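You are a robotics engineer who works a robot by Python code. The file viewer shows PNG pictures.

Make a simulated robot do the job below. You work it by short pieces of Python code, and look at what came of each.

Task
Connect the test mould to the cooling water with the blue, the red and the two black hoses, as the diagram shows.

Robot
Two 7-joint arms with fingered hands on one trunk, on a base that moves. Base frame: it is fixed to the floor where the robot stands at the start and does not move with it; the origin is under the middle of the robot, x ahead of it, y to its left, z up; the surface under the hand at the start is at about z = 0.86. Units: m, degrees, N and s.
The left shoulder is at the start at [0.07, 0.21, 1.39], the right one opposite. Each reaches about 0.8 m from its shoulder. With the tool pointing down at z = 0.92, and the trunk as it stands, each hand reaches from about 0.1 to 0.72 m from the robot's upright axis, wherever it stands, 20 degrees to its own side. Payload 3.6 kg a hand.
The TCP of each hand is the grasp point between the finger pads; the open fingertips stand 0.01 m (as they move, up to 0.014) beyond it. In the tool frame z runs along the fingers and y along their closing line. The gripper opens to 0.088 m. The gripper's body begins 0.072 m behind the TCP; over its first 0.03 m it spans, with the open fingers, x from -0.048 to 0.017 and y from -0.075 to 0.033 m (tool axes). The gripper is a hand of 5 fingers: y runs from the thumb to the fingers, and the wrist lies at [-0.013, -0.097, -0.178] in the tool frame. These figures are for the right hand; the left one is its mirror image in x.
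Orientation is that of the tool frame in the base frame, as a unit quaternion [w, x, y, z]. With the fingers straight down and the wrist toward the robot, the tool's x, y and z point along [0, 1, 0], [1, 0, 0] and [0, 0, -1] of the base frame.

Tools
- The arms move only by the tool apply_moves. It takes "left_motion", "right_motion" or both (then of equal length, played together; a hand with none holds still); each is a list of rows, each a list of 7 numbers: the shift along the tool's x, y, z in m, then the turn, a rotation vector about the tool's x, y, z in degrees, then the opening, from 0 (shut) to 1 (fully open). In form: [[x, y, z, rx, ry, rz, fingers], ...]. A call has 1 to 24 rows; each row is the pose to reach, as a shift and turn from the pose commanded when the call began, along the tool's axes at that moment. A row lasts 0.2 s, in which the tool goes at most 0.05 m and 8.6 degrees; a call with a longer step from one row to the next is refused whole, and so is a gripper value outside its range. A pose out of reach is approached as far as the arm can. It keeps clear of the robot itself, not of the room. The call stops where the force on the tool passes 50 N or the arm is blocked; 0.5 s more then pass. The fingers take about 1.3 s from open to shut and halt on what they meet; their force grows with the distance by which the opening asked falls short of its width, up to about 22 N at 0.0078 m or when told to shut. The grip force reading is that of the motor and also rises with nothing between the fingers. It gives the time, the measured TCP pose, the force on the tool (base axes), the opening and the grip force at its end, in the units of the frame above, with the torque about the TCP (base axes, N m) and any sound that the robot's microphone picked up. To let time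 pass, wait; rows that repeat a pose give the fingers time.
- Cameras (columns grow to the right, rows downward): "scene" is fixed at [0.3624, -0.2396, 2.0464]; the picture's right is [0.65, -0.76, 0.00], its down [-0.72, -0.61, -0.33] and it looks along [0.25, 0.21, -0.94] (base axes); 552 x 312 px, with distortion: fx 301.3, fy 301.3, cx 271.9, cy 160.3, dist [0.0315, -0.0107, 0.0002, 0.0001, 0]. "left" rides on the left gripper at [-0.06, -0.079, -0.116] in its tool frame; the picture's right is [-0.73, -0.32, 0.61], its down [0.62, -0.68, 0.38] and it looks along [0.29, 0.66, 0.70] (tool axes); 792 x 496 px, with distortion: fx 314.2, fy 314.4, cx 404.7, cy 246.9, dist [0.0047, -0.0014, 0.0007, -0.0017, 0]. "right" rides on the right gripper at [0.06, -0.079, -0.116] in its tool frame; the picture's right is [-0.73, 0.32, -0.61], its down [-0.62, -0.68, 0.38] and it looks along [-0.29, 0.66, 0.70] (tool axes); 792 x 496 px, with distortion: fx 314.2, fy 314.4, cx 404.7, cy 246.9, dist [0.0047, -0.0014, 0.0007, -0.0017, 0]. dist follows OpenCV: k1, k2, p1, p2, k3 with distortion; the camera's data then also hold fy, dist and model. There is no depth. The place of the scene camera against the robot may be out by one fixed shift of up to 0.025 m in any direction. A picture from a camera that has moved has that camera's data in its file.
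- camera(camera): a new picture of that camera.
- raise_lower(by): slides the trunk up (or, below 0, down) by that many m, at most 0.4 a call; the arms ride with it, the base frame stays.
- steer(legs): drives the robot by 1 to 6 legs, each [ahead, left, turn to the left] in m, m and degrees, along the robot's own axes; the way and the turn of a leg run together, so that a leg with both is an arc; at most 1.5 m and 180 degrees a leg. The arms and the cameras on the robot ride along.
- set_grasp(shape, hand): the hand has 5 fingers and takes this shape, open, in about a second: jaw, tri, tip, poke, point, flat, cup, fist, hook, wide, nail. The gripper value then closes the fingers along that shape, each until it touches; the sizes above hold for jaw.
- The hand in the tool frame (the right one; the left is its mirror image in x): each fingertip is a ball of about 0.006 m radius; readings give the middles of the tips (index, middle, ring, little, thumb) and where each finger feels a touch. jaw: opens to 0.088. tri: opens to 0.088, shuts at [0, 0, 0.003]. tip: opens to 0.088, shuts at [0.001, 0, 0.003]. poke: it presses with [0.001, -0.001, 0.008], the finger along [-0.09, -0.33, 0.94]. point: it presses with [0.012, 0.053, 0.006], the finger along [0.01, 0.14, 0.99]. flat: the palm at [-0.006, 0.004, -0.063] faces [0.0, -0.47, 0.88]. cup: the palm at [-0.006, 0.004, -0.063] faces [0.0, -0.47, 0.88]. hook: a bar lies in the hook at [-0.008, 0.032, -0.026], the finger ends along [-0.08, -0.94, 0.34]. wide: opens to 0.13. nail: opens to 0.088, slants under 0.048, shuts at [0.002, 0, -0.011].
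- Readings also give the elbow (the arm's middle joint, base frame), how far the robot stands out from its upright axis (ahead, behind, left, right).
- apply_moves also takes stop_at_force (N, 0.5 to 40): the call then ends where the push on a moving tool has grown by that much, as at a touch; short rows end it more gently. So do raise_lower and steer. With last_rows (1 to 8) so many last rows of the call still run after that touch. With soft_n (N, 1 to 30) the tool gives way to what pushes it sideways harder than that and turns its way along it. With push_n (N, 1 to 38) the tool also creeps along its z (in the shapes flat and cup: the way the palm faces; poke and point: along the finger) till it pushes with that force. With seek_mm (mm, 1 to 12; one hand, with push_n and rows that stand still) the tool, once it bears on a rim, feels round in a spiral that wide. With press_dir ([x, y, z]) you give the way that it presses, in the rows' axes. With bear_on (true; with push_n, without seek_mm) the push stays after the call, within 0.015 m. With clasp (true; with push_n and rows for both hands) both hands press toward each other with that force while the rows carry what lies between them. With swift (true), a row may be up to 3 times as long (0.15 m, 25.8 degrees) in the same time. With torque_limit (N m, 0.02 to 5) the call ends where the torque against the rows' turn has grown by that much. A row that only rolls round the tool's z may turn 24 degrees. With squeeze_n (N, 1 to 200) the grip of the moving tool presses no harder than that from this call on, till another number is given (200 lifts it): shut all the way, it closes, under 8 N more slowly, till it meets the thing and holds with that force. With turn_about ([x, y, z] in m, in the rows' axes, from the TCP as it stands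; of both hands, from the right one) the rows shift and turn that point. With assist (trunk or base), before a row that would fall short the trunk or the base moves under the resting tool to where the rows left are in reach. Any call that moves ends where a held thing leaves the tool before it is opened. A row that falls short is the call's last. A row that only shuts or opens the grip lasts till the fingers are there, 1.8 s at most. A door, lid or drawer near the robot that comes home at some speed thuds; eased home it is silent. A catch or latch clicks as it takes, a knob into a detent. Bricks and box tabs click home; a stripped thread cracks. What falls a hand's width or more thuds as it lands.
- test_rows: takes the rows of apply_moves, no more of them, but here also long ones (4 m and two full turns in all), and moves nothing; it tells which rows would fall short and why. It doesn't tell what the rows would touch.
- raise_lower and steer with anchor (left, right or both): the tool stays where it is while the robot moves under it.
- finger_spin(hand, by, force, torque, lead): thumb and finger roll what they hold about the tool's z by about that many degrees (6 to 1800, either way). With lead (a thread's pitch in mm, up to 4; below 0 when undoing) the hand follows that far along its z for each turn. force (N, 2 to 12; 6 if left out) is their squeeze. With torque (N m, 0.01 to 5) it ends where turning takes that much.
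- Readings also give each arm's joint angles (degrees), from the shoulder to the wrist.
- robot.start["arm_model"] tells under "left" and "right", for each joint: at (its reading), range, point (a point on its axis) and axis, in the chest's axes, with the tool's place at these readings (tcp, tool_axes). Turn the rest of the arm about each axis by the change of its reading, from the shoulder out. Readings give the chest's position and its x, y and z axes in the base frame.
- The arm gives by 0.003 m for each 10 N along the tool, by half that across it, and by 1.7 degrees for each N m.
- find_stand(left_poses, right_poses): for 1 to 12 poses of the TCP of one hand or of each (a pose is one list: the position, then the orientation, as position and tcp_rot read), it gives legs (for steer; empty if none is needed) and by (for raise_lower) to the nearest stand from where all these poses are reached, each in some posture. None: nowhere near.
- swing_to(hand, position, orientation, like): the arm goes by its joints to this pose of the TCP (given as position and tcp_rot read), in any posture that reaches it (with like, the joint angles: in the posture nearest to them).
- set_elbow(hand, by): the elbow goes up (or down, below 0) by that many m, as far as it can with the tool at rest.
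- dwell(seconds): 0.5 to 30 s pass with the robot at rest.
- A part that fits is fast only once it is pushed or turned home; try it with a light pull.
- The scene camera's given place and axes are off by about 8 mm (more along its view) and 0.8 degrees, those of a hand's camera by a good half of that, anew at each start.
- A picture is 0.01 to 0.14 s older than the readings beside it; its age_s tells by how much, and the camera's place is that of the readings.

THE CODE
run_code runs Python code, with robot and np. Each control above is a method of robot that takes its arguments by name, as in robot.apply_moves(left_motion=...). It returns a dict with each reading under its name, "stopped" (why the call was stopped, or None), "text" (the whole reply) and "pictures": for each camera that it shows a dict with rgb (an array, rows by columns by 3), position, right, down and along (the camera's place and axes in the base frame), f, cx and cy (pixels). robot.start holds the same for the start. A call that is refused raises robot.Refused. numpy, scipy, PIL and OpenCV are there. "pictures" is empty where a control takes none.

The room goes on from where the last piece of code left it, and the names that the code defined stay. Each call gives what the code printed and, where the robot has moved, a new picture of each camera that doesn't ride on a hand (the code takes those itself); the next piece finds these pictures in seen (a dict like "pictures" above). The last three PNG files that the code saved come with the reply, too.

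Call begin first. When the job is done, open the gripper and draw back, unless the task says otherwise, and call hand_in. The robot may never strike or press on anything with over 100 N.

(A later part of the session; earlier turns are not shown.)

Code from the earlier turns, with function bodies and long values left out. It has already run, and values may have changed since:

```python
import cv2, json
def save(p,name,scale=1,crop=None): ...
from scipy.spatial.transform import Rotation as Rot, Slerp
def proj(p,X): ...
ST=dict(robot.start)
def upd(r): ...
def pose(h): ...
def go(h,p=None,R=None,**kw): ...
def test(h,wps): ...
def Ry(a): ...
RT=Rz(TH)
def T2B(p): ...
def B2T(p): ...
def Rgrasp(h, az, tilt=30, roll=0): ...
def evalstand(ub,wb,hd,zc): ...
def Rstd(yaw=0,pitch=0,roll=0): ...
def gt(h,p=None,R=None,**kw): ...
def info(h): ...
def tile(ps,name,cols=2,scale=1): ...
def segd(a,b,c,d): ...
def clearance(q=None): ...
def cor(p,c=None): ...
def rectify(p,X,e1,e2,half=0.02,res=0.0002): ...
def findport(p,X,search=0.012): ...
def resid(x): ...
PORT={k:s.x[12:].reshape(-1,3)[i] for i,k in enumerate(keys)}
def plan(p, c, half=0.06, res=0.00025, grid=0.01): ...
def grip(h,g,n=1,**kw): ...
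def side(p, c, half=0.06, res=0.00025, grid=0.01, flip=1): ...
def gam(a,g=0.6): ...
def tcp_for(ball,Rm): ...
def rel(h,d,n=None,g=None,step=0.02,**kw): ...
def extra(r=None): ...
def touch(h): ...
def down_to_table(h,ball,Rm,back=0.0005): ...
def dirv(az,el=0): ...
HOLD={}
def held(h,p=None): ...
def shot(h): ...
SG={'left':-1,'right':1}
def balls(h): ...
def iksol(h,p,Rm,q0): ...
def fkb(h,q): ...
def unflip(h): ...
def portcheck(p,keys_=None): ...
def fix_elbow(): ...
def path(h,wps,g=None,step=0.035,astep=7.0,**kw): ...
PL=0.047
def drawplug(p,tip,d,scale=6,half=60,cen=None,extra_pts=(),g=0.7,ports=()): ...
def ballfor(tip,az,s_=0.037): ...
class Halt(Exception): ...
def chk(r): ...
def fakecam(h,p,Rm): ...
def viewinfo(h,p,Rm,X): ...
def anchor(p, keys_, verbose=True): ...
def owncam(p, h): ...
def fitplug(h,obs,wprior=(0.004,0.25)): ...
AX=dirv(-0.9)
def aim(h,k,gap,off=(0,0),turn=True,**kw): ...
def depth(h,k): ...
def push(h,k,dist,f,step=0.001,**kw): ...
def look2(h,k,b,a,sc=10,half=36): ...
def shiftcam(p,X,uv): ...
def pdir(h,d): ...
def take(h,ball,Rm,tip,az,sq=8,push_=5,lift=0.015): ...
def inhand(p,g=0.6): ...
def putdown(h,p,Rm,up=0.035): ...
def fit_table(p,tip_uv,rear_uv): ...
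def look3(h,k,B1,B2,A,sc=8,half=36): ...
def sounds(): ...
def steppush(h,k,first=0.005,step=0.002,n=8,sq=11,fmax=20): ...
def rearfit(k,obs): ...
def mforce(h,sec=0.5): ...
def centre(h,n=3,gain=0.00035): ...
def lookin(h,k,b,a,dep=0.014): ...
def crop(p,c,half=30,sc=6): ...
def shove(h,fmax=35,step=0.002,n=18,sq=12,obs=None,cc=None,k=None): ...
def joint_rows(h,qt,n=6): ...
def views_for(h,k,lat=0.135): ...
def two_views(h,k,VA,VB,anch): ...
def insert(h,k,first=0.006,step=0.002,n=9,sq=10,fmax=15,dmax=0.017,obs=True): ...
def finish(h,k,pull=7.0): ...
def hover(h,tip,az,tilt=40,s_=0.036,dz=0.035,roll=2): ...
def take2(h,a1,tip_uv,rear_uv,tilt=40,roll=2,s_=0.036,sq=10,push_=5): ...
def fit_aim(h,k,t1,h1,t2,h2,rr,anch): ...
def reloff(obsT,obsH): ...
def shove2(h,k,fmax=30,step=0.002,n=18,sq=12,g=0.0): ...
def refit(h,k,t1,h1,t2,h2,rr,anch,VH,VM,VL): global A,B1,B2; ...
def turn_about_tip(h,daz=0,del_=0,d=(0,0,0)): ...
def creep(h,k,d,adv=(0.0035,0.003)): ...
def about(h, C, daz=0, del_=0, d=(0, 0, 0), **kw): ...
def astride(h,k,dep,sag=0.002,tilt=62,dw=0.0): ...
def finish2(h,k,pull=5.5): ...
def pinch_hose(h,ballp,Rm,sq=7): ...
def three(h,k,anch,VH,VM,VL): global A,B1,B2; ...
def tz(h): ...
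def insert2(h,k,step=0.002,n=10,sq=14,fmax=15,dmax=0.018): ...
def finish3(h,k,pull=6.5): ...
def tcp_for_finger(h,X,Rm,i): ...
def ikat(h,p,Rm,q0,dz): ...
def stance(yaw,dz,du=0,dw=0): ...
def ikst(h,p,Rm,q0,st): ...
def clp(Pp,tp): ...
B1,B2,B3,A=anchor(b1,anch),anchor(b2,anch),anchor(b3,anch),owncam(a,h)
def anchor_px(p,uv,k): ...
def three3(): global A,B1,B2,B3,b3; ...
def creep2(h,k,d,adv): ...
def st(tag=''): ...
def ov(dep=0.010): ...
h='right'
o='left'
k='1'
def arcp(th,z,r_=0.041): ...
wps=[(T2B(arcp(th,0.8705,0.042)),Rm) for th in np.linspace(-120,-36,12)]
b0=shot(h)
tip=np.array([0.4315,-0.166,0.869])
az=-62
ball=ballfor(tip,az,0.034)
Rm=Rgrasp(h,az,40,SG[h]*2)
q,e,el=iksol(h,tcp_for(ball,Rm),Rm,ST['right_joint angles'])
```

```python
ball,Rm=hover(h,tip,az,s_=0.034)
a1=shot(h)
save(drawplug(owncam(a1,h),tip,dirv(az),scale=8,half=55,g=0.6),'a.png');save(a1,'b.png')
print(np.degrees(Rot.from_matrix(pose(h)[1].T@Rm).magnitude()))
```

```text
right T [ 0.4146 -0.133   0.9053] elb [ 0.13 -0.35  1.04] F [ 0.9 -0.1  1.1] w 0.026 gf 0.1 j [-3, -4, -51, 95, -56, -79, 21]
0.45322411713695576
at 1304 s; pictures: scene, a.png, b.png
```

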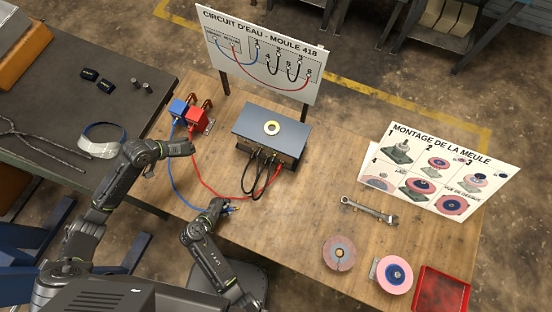

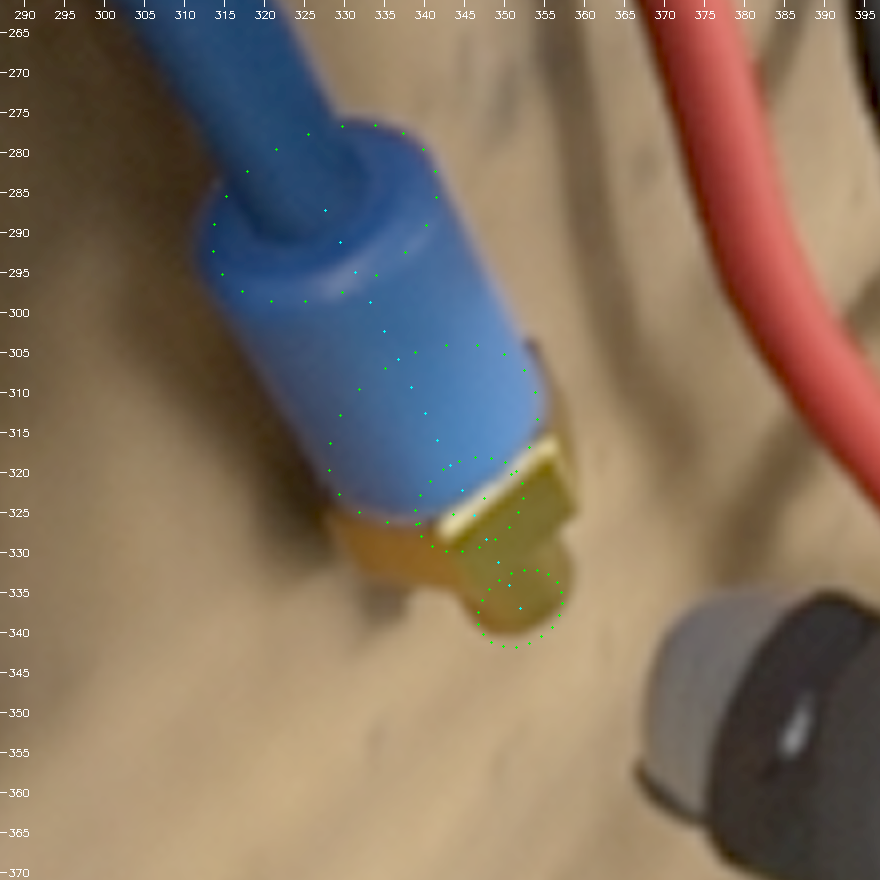

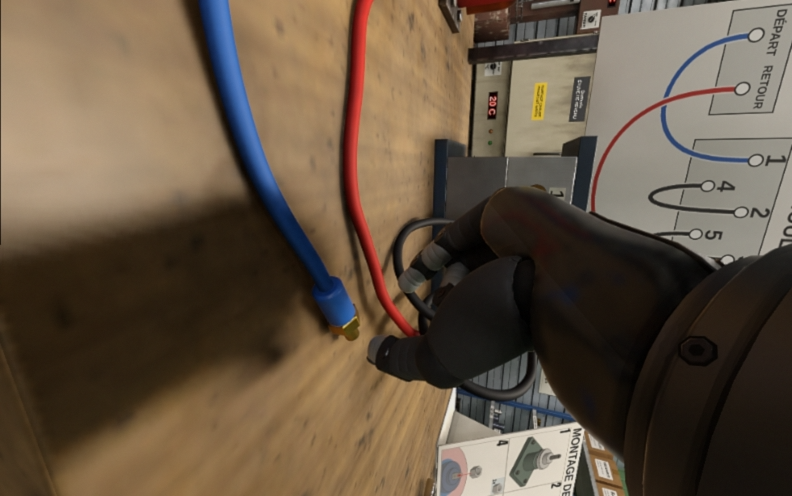

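```python
a0=take2(h,a1,(351.5,334.3),(326.3,287.5),s_=0.034,push_=2,sq=9)
a=shot(h);info(h)
tile([drawplug(owncam(a0,h),*held(h,a0),scale=6,half=50),drawplug(owncam(a,h),*held(h,a),scale=6,half=50)],'a.png',2)
```

```text
len 0.0458
[ 0.4314 -0.1644  0.869 ] -60.2
STOPPED stopped in row 7 (right hand): the force on the tool changed by as much as was asked; the commanded pose now lies on the row's line, as far along as the tool got
    right_touch: [[-0.0002, 0.0076, 0.0032], -, -, -, [-0.0004, -0.0112, 0.004]]
    tips [[1.5, 10.4, 2.8], [-7.1, -3.4, -46.7], [-1.0, -12.9, 1.8]] w 0.0136 gf 7.0
balls [[0.4231, -0.13, 0.8662], [0.3975, -0.1154, 0.9092], [0.4034, -0.1425, 0.8679]]
    right_touch: [[0.002, 0.0077, 0.0029], -, -, -, [0.0014, -0.0083, 0.003]]
    tips [[1.8, 11.0, 4.5], [-6.8, -2.1, -49.0], [-0.1, -12.1, 2.4]] w 0.0103 gf 11.8
right T [ 0.4134 -0.134   0.8899] elb [ 0.14 -0.36  1.04] F [-0.4  0.7  0.5] w 0.0103 gf 11.8 j [-1, -2, -54, 93, -54, -79, 25]
at 1314 s; pictures: scene, a.png
```

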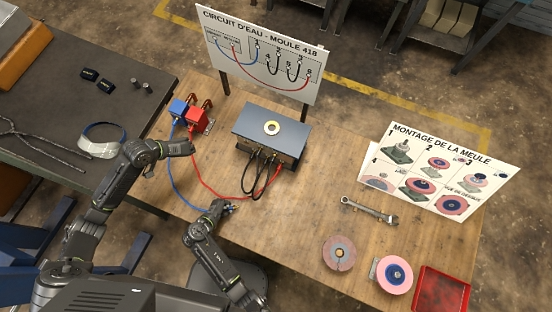

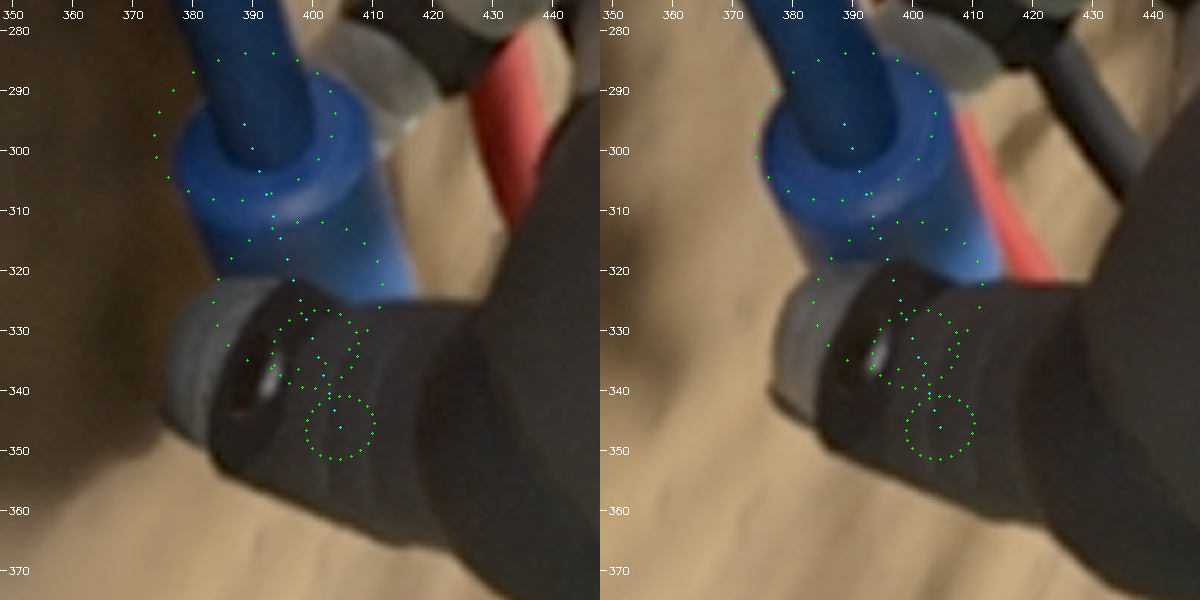

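```python
P=B2T(PORT[k])
chk(gt(o,[0.56,0.085,1.05],Rgrasp(o,20,22),step=0.02))
for pp,az_ in [([0.41,-0.125,0.925],-48),([0.43,-0.10,0.97],-28),([0.49,-0.085,0.995],-10),([0.565,-0.097,0.985],-1)]:
    chk(gt(h,pp,Rgrasp(h,az_,40,SG[h]*2),step=0.018,astep=4));touch(h)
VL=([0.595,P[1]+0.14,P[2]+0.02],Rgrasp(o,14,15));VH=([0.63,P[1]+0.11,P[2]+0.14],Rgrasp(o,5,8));VM=([0.605,P[1]+0.135,1.08],Rgrasp(o,10,12))
chk(gt(o,*VL,step=0.02));print(clearance())
a=shot(o);b=shot(h);tile([a,b],'b.png',1)
```

```text
left T [0.5598 0.0863 1.0499] elb [0.2  0.21 1.14] F [-0.   1.3 -0.4] w 0.0284 gf 0.0 j [34, 34, -27, 94, 64, -72, -62]
right T [ 0.4099 -0.1261  0.9234] elb [ 0.13 -0.38  1.04] F [ 0.1  0.3 -0.3] w 0.0106 gf 12.0 j [-3, 2, -54, 104, -49, -74, 11]
    right_touch: [[0.0044, 0.0078, 0.0032], -, -, -, [0.0042, -0.0087, 0.0027]]
    tips [[4.2, 11.5, 3.7], [-6.8, -2.1, -49.0], [5.1, -12.3, 2.5]] w 0.0106 gf 12.0
right T [ 0.431  -0.0994  0.9703] elb [ 0.18 -0.4   1.04] F [ 0.6  0.6 -1.2] w 0.0093 gf 12.0 j [4, 8, -54, 114, -30, -70, -8]
    right_touch: [[0.0037, 0.0075, 0.0041], -, -, -, [0.0037, -0.0074, 0.0033]]
    tips [[4.2, 11.5, 3.7], [-6.8, -2.1, -49.0], [4.1, -11.3, 2.1]] w 0.0093 gf 12.0
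right T [ 0.4895 -0.0861  0.9948] elb [ 0.25 -0.43  1.06] F [ 0.7 -0.6 -0.6] w 0.0093 gf 12.0 j [17, 14, -52, 112, -1, -62, -23]
    right_touch: [[0.0053, 0.0081, 0.004], -, -, -, [0.0038, -0.0076, 0.0033]]
    tips [[4.2, 11.5, 3.7], [-6.8, -2.1, -49.0], [3.9, -12.0, 2.3]] w 0.0093 gf 12.0
right T [ 0.5646 -0.0947  0.9849] elb [ 0.31 -0.45  1.1 ] F [ 0.1 -0.1  0. ] w 0.0093 gf 11.8 j [29, 20, -52, 98, 22, -48, -36]
    right_touch: [[0.0036, 0.0088, 0.0038], -, -, -, [0.0033, -0.008, 0.0033]]
    tips [[4.2, 11.5, 3.7], [-6.8, -2.1, -49.0], [2.9, -12.4, 1.8]] w 0.0093 gf 11.8
left T [0.595  0.0386 0.9997] elb [0.25 0.17 1.15] F [-0.4 -0.2  0.6] w 0.0284 gf 0.0 j [42, 25, -36, 73, 69, -70, -71]
0.19134471008802872
at 1324 s; pictures: scene, b.png
```

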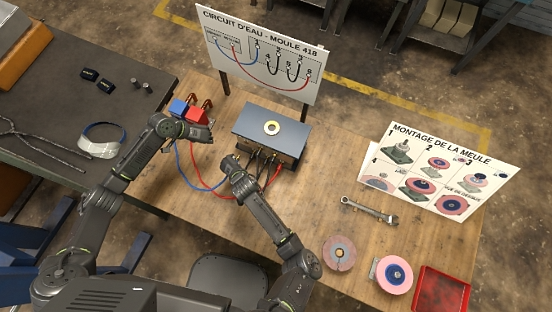

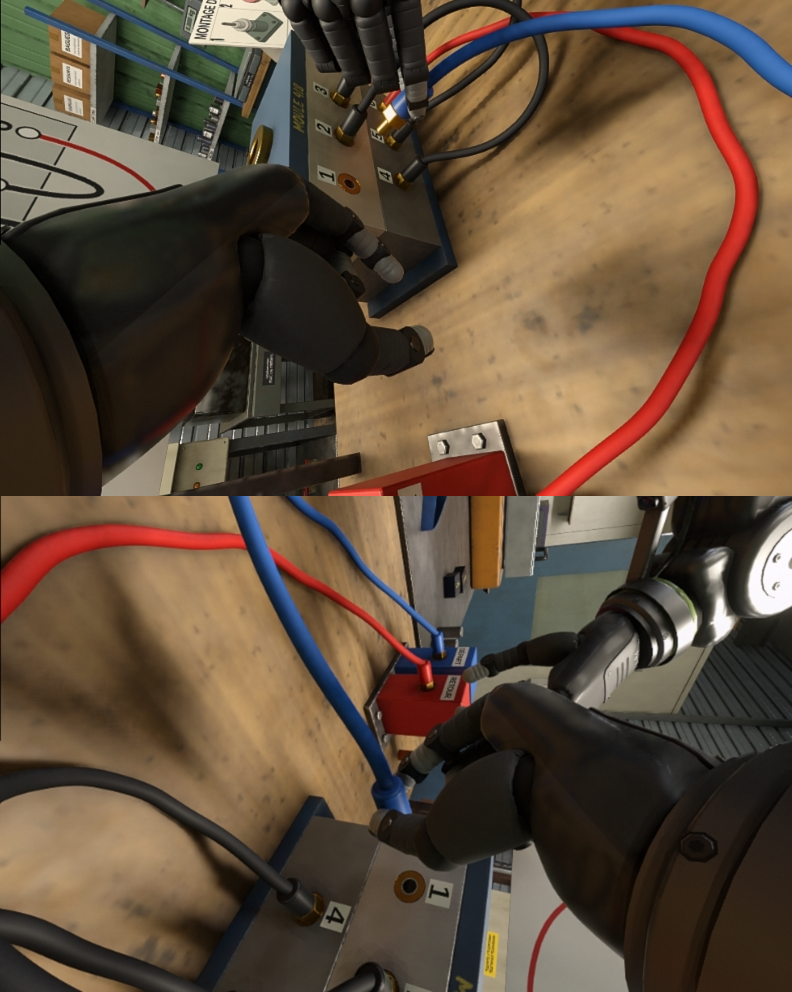

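```python
anch=['1']
chk(aim(h,k,0.012,step=0.012,astep=5));depth(h,k)
three(h,k,anch,VH,VM,VL);print(clearance())
```

```text
depth mm -11.6 lateral [ 0.8 -0.9] F [-0.3  0.1 -0.1]
left T [0.6046 0.0344 1.0788] elb [0.28 0.2  1.22] F [-1.   1.2 -0.4] w 0.0284 gf 0.0 j [59, 30, -52, 72, 86, -72, -66]
left T [0.6324 0.0107 1.1172] elb [0.32 0.17 1.28] F [0.1 0.4 0.2] w 0.0284 gf 0.1 j [73, 23, -64, 56, 98, -76, -72]
off by 0.004
left T [0.6044 0.032  1.0834] elb [0.28 0.22 1.26] F [-0.2 -1.   0.2] w 0.0284 gf 0.1 j [68, 35, -70, 73, 98, -63, -66]
left T [0.5946 0.041  0.9957] elb [0.26 0.22 1.22] F [0.3 0.1 0.1] w 0.0284 gf 0.0 j [59, 36, -70, 73, 92, -51, -68]
    right_touch: [[0.0007, 0.007, 0.003], -, -, -, [-0.0006, -0.0085, 0.0018]]
    tips [[0.8, 10.7, 3.5], [-6.8, -2.1, -49.0], [-2.4, -12.2, 1.9]] w 0.01 gf 11.8
depth mm -11.7 lateral [ 0.8 -1. ] F [ 0.6 -0.8  0. ]
anchored 1 [ 0.   0.4 -0.6]
anchored 1 [-0.5 -0.1 -0.2]
0.13967528806690213
at 1331 s; pictures: scene, s.png
```

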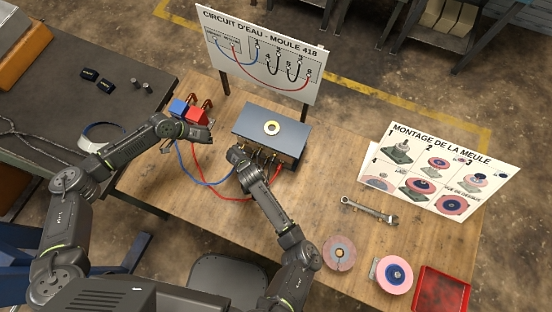

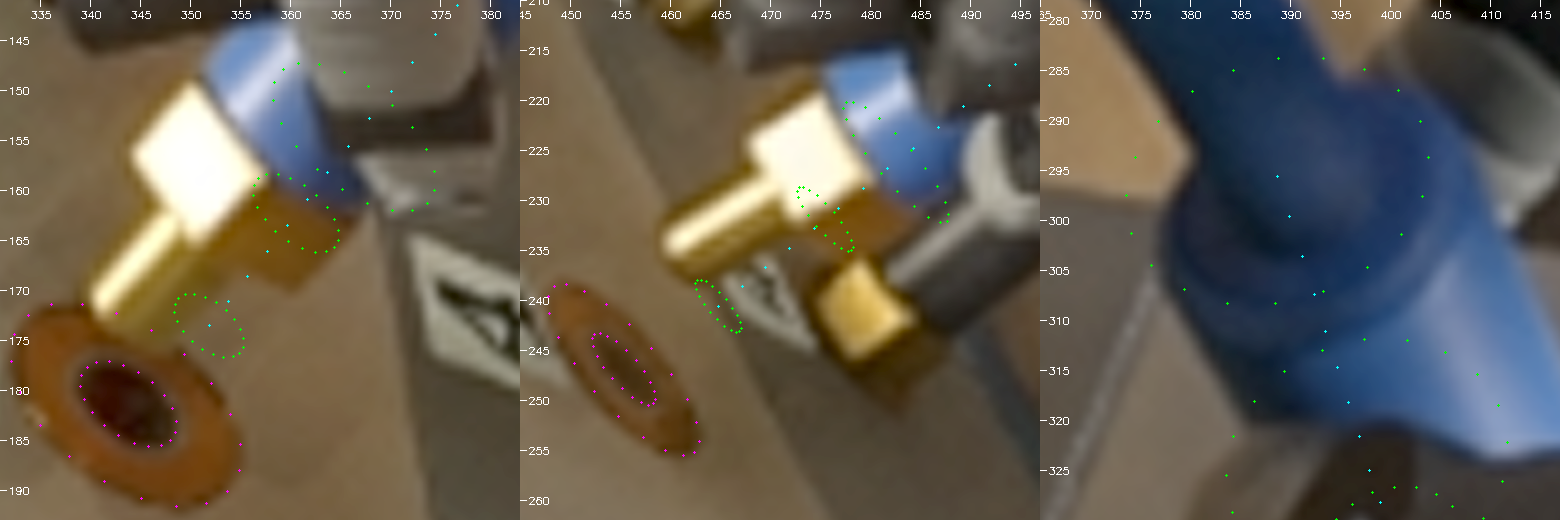

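```python
H=[(B1,(343.8,181.3)),(B2,(455.3,247))]
d1=reloff([(B1,(343.5,173)),(B2,(461.3,235.8))],H);d2=reloff([(B1,(351.3,164.8)),(B2,(471.5,230))],H)
fitplug(h,[(B1,0,(343.5,173),0.6),(B1,0.0135,(351.3,164.8),0.9),(B2,0,(461.3,235.8),0.6),(B2,0.0135,(471.5,230),0.9),(A,PL,(392.5,299),1.5)],wprior=(0.004,0.4));depth(h,k)
```

```text
tip-hole mm [-12.9   2.    7.5] res [2.4 2.4] [0.1 0.1] hole-PORT [ 0.1 -0.  -0. ]
tip-hole mm [-24.8   4.3   7.3] res [2.1 2.1] [0.1 0.1] hole-PORT [ 0.1 -0.  -0. ]
res [-0.1 -2.4  2.4 -4.2 -2.   5.6 -0.3  1.1  0.  -0.7 -0.7  0.  -0.4  0.3 -0.1] sd [0.3 1.  0.9 1.3 1.8]
tip [ 0.646  -0.0994  0.9843] az 0.2 el 6.9 grip point in tool [-0.4 -1.  -0.7]
depth mm -11.0 lateral [1.4 6.5] F [ 0.6 -0.8  0. ]
at 1331 s; pictures: none, as the robot has not moved
```

```python
p,Rm=pose(h);t,d=HOLD[h];R2=RT@Ry(4)@RT.T@Rm
chk(go(h,PORT[k]-T2B(AX)*0.010-R2@t,R2,step=0.005,astep=3));touch(h)
robot.dwell(seconds=1.5)
b1a=shot(o);touch(h)
three(h,k,anch,VH,VM,VL)
tile([crop(x,P-AX*0.014,24,10) for x in (b1a,B1)],'a.png',2)
```

```text
right_touch: [[0.0002, 0.0073, 0.003], -, -, -, [0.0, -0.0079, 0.0016]]
    tips [[0.8, 10.7, 3.5], [-6.8, -2.1, -49.0], [-0.4, -11.9, 2.4]] w 0.0101 gf 12.1
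    right_touch: [[0.0002, 0.0073, 0.003], -, -, -, [0.0, -0.0079, 0.0016]]
    tips [[0.8, 10.7, 3.5], [-6.8, -2.1, -49.0], [-0.4, -11.9, 2.4]] w 0.0101 gf 12.1
left T [0.6059 0.0325 1.0792] elb [0.28 0.22 1.26] F [-0.2 -0.2 -0.3] w 0.0284 gf 0.0 j [68, 35, -69, 73, 98, -63, -66]
left T [0.63   0.0088 1.1184] elb [0.32 0.18 1.29] F [-0.3  0.3 -0.8] w 0.0284 gf 0.0 j [76, 25, -71, 57, 104, -73, -72]
left T [0.6036 0.0351 1.0787] elb [0.28 0.22 1.26] F [ 0.2 -0.2  0.6] w 0.0284 gf 0.0 j [69, 35, -70, 73, 99, -62, -67]
left T [0.5928 0.0397 0.9984] elb [0.26 0.22 1.23] F [ 0.6 -0.7  0. ] w 0.0284 gf 0.1 j [61, 36, -73, 73, 94, -50, -67]
    right_touch: [[0.0019, 0.0079, 0.0032], -, -, -, [0.0017, -0.0081, 0.0025]]
    tips [[2.7, 10.7, 3.4], [-6.8, -2.1, -49.0], [0.6, -11.7, 2.5]] w 0.0099 gf 11.9
depth mm -10.4 lateral [0.3 0.6] F [-0.2 -0.6 -0.4]
anchored 1 [ 0.  -0.7  1.2]
anchored 1 [ 1.2 -1.2  1.4]
at 1339 s; pictures: scene, s.png, a.png
```

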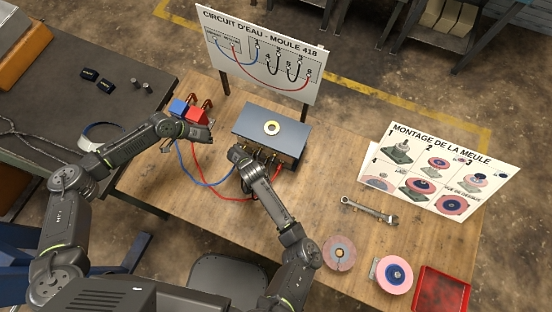

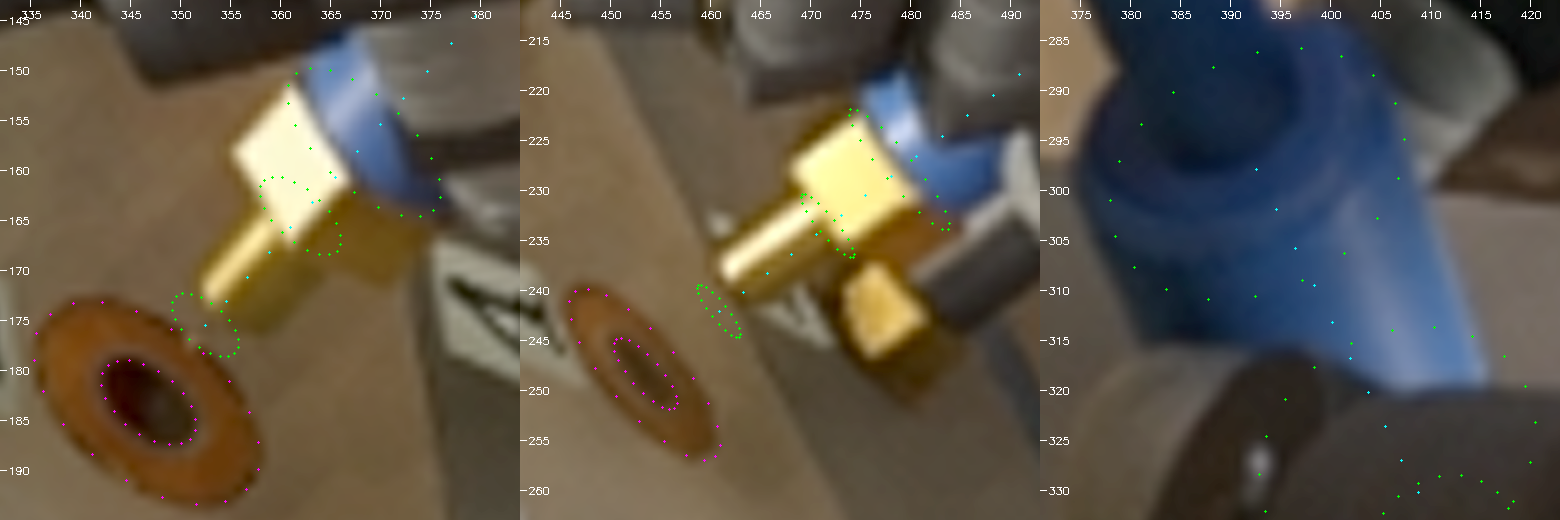

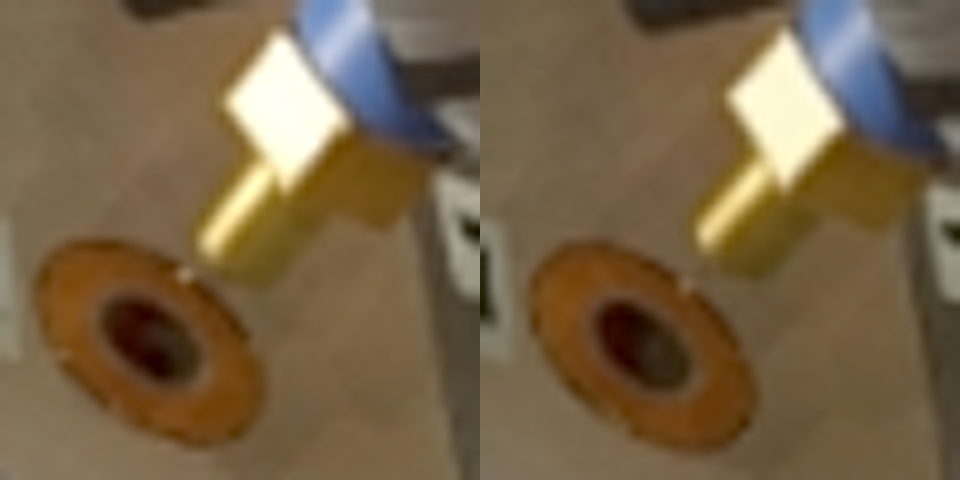

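```python
H=[(B1,(346.8,183.2)),(B2,(453.6,248.4))]
d1=reloff([(B1,(355.3,173.7)),(B2,(463,239.7))],H);d2=reloff([(B1,(362.8,165.3)),(B2,(472.7,233.7))],H)
fitplug(h,[(B1,0,(355.3,173.7),0.6),(B1,0.0135,(362.8,165.3),0.9),(B2,0,(463,239.7),0.6),(B2,0.0135,(472.7,233.7),0.9),(A,PL,(390.5,294.5),1.5)],wprior=(0.004,0.4));depth(h,k)
e=0.5*(d1+held(h)[0]-P);print(e)
rel(h,-e-AX*0.0045,n=3);depth(h,k)
three(h,k,anch,VH,VM,VL)
```

```text
tip-hole mm [-12.6  -1.2  -1.1] res [0.5 0.5] [0. 0.] hole-PORT [-0.2  0.3  0.2]
tip-hole mm [-24.8   1.   -0.6] res [0.3 0.3] [0. 0.] hole-PORT [-0.2  0.3  0.2]
res [-0.2  0.1  1.6 -1.5 -1.3  1.5  0.2 -0.8  0.3 -0.4  0.4  0.2  0.1 -0.1  0.2] sd [0.3 1.  1.  1.3 2. ]
tip [ 0.6454 -0.1024  0.9762] az -3.9 el 1.7 grip point in tool [ 1.3 -0.4 -0.3]
depth mm -11.6 lateral [-1.7 -1.6] F [-0.2 -0.6 -0.4]
[-0.0121 -0.0013 -0.0014]
depth mm -4.4 lateral [-2.1  0.3] F [-0.2 -0.3  0.6]
left T [0.6073 0.0341 1.0798] elb [0.28 0.22 1.26] F [0.4 1.1 0.1] w 0.0284 gf 0.0 j [68, 35, -70, 72, 98, -63, -67]
left T [0.6312 0.0092 1.1195] elb [0.32 0.17 1.28] F [ 0.5 -0.2  0.2] w 0.0284 gf 0.0 j [75, 24, -68, 56, 102, -74, -72]
left T [0.605  0.0346 1.0774] elb [0.28 0.22 1.26] F [-0.7 -0.7 -0.2] w 0.0284 gf 0.1 j [69, 35, -71, 73, 98, -62, -66]
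left T [0.5931 0.0388 0.9985] elb [0.26 0.22 1.23] F [-0.7  0.7 -0.7] w 0.0284 gf 0.1 j [61, 36, -74, 74, 94, -50, -66]
    right_touch: [[0.0017, 0.0081, 0.0027], -, -, -, [0.0018, -0.0075, 0.0025]]
    tips [[2.7, 10.7, 3.4], [-6.8, -2.1, -49.0], [2.7, -12.3, 1.8]] w 0.0091 gf 11.9
depth mm -4.4 lateral [-1.7  0.6] F [ 0.5  0.3 -0.7]
anchored 1 [-0.1 -0.1  0.1]
no anchor
at 1346 s; pictures: scene, s.png
```

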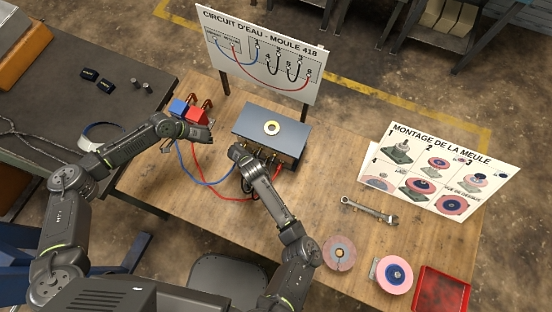

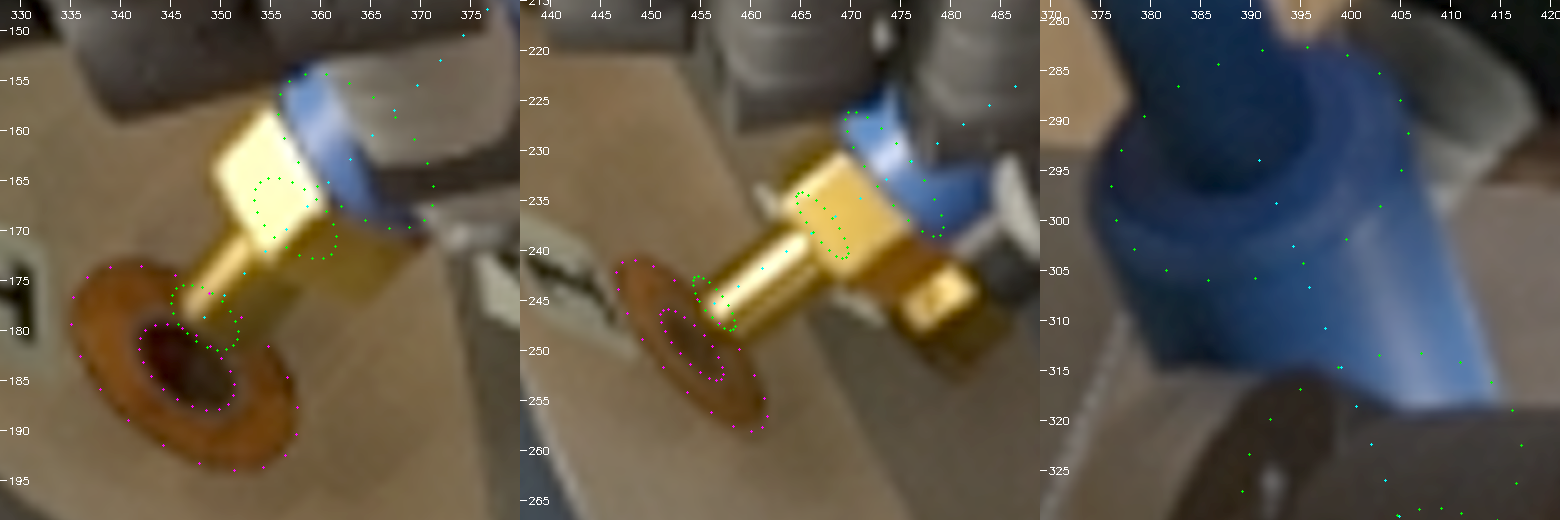

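```python
H=[(B1,(346.7,183.6)),(B2,(454,249.3))]
d1=reloff([(B1,(349.3,179.5)),(B2,(457.3,247))],H)
e=d1-AX*(d1@AX);cor_=-(0.7*e+0.3*np.array([0,-0.0017,0.0006]));print(cor_)
about(h,held(h)[0],daz=3,d=cor_)
r=creep2(h,k,[0,0,0],(0.003,0.002,0.002))
```

```text
tip-hole mm [-4.8  0.2  0.3] res [0.5 0.5] [0. 0.] hole-PORT [ 0.2 -0.4 -0.2]
[-0.      0.0004 -0.0004]
depth mm -4.3 lateral [-2.2  0.7] F [ 0.  -0.2 -0.6]
depth mm -1.8 lateral [0.4 0.8] F [ 0.7 -0.7  0. ]
depth mm -0.3 lateral [0.6 0.6] F [-0.1 -0.3 -0.8]
depth mm 2.9 lateral [-0.3  0.3] F [ 0.2  1.2 -0.9]
    right_touch: [[0.0022, 0.0076, 0.0035], -, -, -, [0.0024, -0.0081, 0.003]]
    tips [[2.7, 10.7, 3.4], [-6.8, -2.1, -49.0], [2.7, -12.3, 1.8]] w 0.0092 gf 11.9
at 1349 s; pictures: scene, a.png
```

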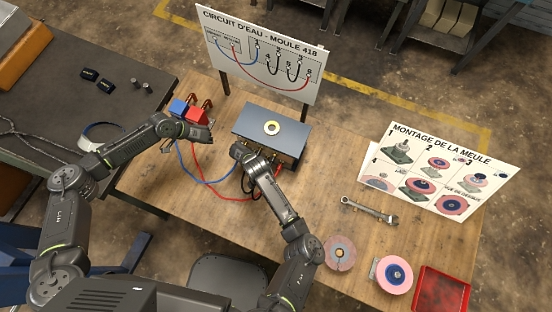

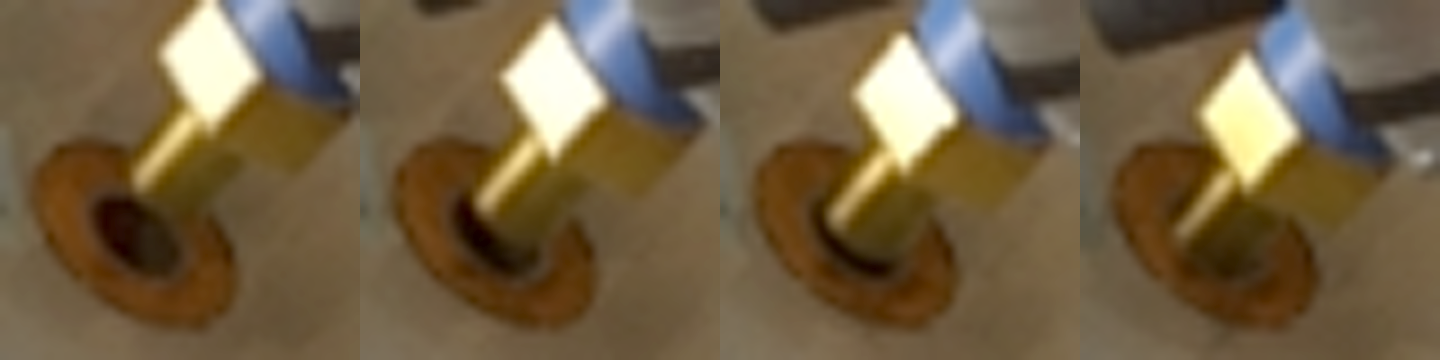

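```python
r=insert2(h,k,sq=13,fmax=17,n=13,dmax=0.022);touch(h)
```

```text
depth mm 4.0 lateral [0.4 0.1] F [-1.7  0.4 -0.2]
     w 0.0098 gf 13.3 touch z 3.0 []
depth mm 4.8 lateral [0.8 0.1] F [-4.6 -0.3 -0.3]
     w 0.0099 gf 13.2 touch z 2.2 []
depth mm 8.6 lateral [ 1.6 -0.8] F [-3.2  0.6 -1.5]
     w 0.0098 gf 13.5 touch z 2.6 []
depth mm 9.1 lateral [ 1.5 -0.8] F [-4.7 -0.7 -0.2]
     w 0.0098 gf 13.2 touch z 2.8 []
depth mm 9.0 lateral [0.9 0.8] F [-7.2 -0.7 -0.5]
     w 0.0098 gf 13.0 touch z 2.9 []
depth mm 9.8 lateral [-0.1  0.7] F [-8.8 -0.5 -1. ]
     w 0.0099 gf 13.2 touch z 2.8 []
depth mm 11.2 lateral [ 2.3 -0.6] F [-12.   -0.6  -1.3]
     w 0.0104 gf 12.8 touch z 2.2 []
depth mm 11.6 lateral [2.  0.9] F [-14.   -0.5  -0.6]
     w 0.0104 gf 13.1 touch z 2.7 []
depth mm 14.1 lateral [ 1.1 -0.2] F [-14.9  -0.2  -0.4]
     w 0.0104 gf 12.6 touch z 2.4 []
depth mm 16.1 lateral [0.4 1. ] F [-15.3  -0.1  -0.4]
     w 0.0104 gf 13.2 touch z 2.8 []
depth mm 19.0 lateral [1.3 0.3] F [-14.1  -0.9  -0.1]
     w 0.0105 gf 12.7 touch z 3.0 []
depth mm 19.5 lateral [0.7 1. ] F [-16.1  -0.4  -1.3]
     w 0.0107 gf 13.4 touch z 2.9 []
depth mm 22.9 lateral [ 1.  -0.7] F [-13.4  -2.    0.5]
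     w 0.0106 gf 12.9 touch z 2.8 ['heard: snap']
    right_touch: [[0.0023, 0.0071, 0.0031], -, -, -, [0.0005, -0.0081, 0.0025]]
    tips [[2.2, 10.3, 4.5], [-6.8, -2.1, -49.0], [1.3, -11.8, 1.9]] w 0.0106 gf 12.9
at 1357 s; pictures: scene, a.png
```

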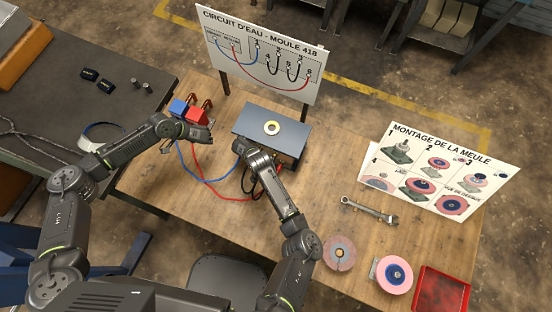

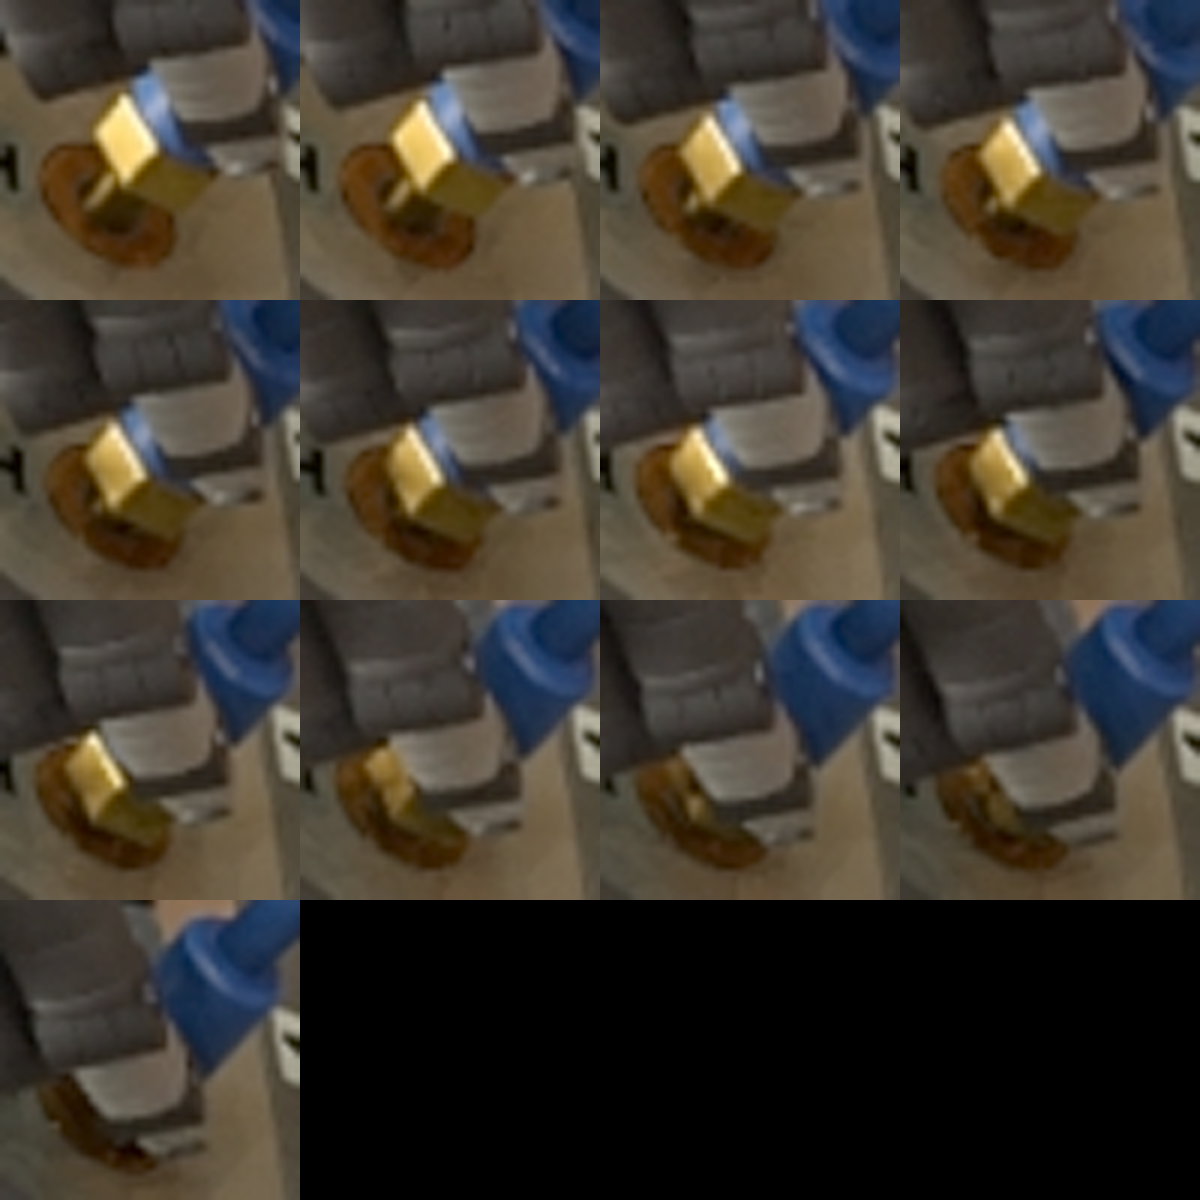

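```python
finish3(h,k)
chk(gt(h,[0.56,-0.17,1.07],Rgrasp(h,-5,30,0),step=0.025))
chk(gt(h,[0.56,-0.33,1.04],Rgrasp(h,-10,20,0),step=0.03))
a=shot('left');b=shot('right');tile([a,b],'b.png',1)
```

```text
depth mm 22.6 lateral [-0.6 -0.1] F [-5.6 -1.2 -0.6]
pull: depth mm 18.2 lateral [-0.1 -0.1] F [7.7 0.7 0.3]
[]
depth mm 19.7 lateral [-1.6 -0.6] F [-0.1 -0.5  2.7]
[]
right T [ 0.5609 -0.1701  1.0703] elb [ 0.34 -0.51  1.15] F [-0.5  0.   0.5] w 0.0289 gf 0.0 j [38, 33, -47, 113, 40, -66, -28]
right T [ 0.558  -0.3311  1.0406] elb [ 0.28 -0.62  1.19] F [-0.4 -0.1  0. ] w 0.0289 gf 0.0 j [26, 57, -36, 113, 66, -55, -39]
at 1369 s; pictures: scene, a.png, b.png
```

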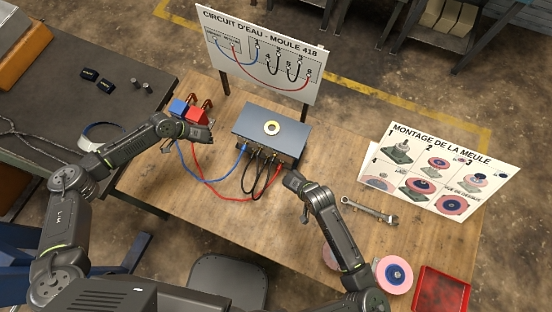

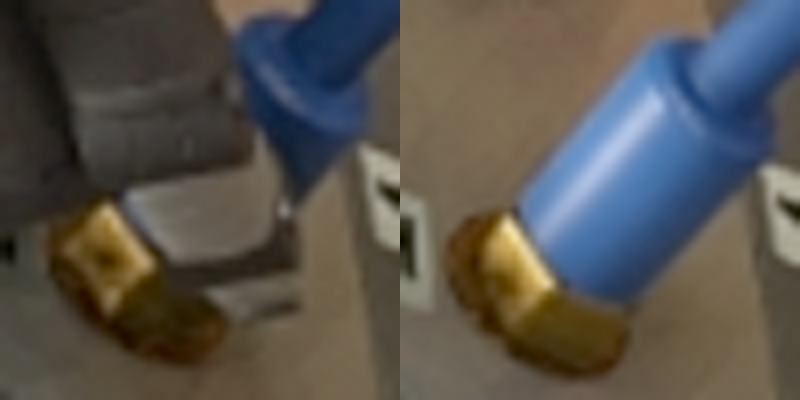

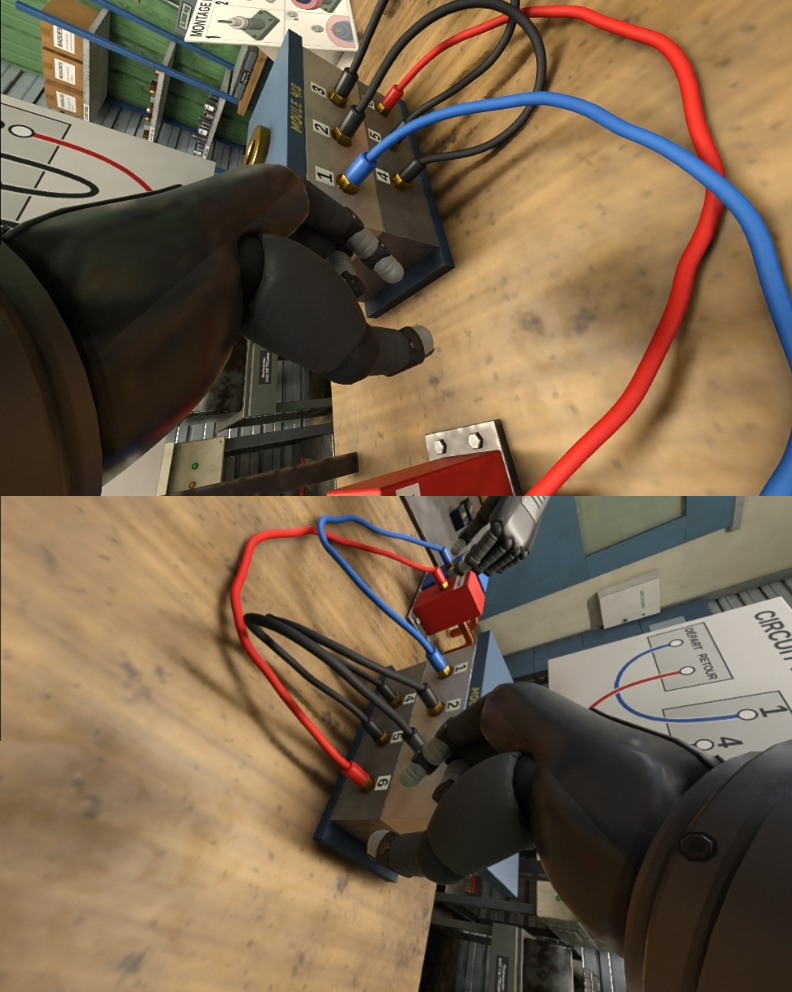

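```python
chk(gt('right',[0.60,-0.37,0.99],Rgrasp('right',0,15,0),step=0.025))
b=shot('right')
chk(gt('left',[0.615,0.03,1.02],Rgrasp('left',0,15,0),step=0.02));print(clearance())
a=shot('left')
def lab(im,t): 
    im=np.ascontiguousarray(im);cv2.putText(im,t,(5,22),0,0.7,(0,255,0),2);return im
ims=[lab(crop(b,B2T(PORT[x])-AX*0.012,22,8),x+' R') for x in '3654']+[lab(crop(a,B2T(PORT[x])-AX*0.012,22,8),x+' L') for x in '1245']
tile(ims,'a.png',4);tile([b,a],'b.png',1)
```

```text
right T [ 0.5993 -0.3699  0.9907] elb [ 0.3  -0.59  1.18] F [-0.5  0.3 -0.4] w 0.0289 gf 0.1 j [31, 52, -37, 88, 86, -60, -72]
left T [0.6146 0.0301 1.0184] elb [0.29 0.19 1.23] F [ 0.3  0.1 -0.8] w 0.0284 gf 0.1 j [64, 29, -70, 59, 103, -63, -89]
0.17284753133630035
at 1372 s; pictures: scene, a.png, b.png
```

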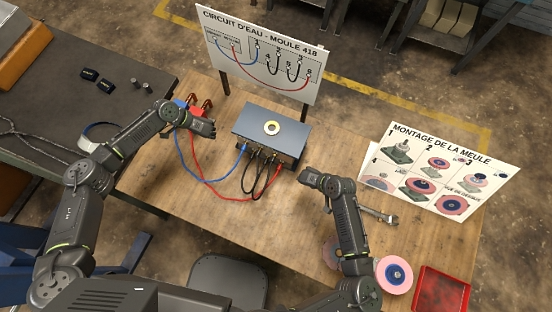

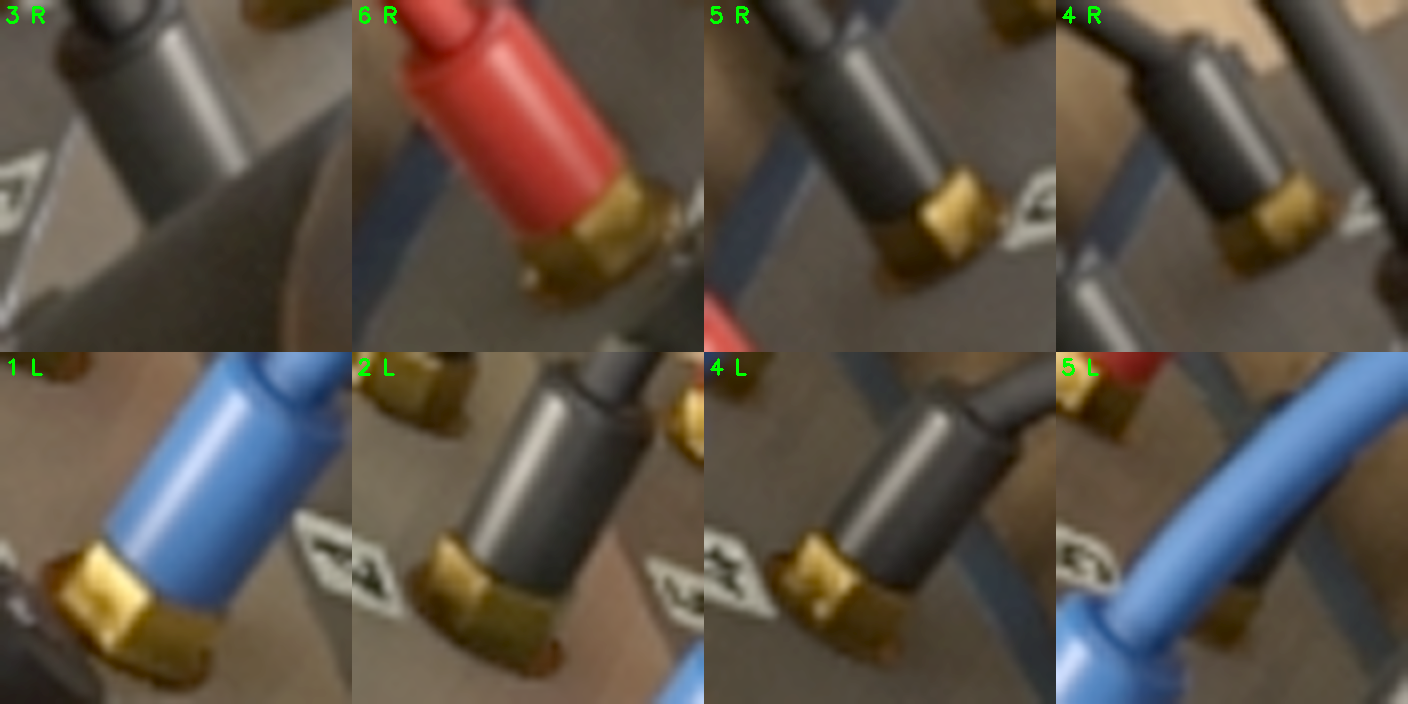

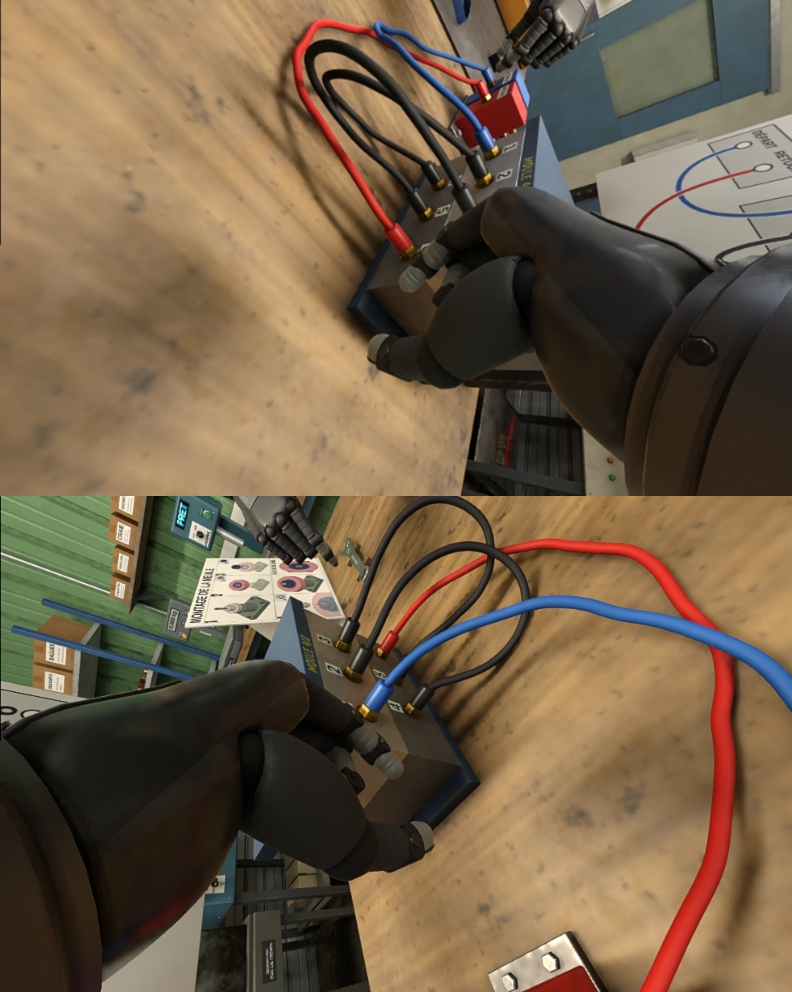

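```python
im3=lab(crop(a,B2T(PORT['3'])-AX*0.012,22,8),'3 L')
best=[]
for pp,az_,tl in [([0.55,0.12,1.03],35,15),([0.56,0.13,1.02],45,15),([0.58,0.15,1.04],55,10),([0.57,0.10,1.02],60,20)]:
    Rr=Rgrasp('left',az_,tl);q=fakecam('left',np.array(pp),Rr);qq,e,el=iksol('left',np.array(pp),Rr,ST['left_joint angles'])
    d=B2T(PORT['R'])-B2T(q['position'])
    print(pp,az_,proj(q,PORT['R']).round(),proj(q,PORT['D']).round(),(d/np.linalg.norm(d)).round(2),round(e,3),round(clearance(qq),3))
```

```text
[0.55, 0.12, 1.03] 35 [[410. 340.]] [[405. 433.]] [ 0.76  0.01 -0.65] 0.0 0.098
[0.56, 0.13, 1.02] 45 [[409. 307.]] [[395. 396.]] [ 0.77  0.05 -0.64] 0.0 0.101
[0.58, 0.15, 1.04] 55 [[440. 281.]] [[413. 362.]] [ 0.67  0.02 -0.74] 0.0 0.098
[0.57, 0.1, 1.02] 60 [[421. 309.]] [[399. 387.]] [ 0.73  0.29 -0.62] 0.0 0.112
at 1372 s; pictures: none, as the robot has not moved
```

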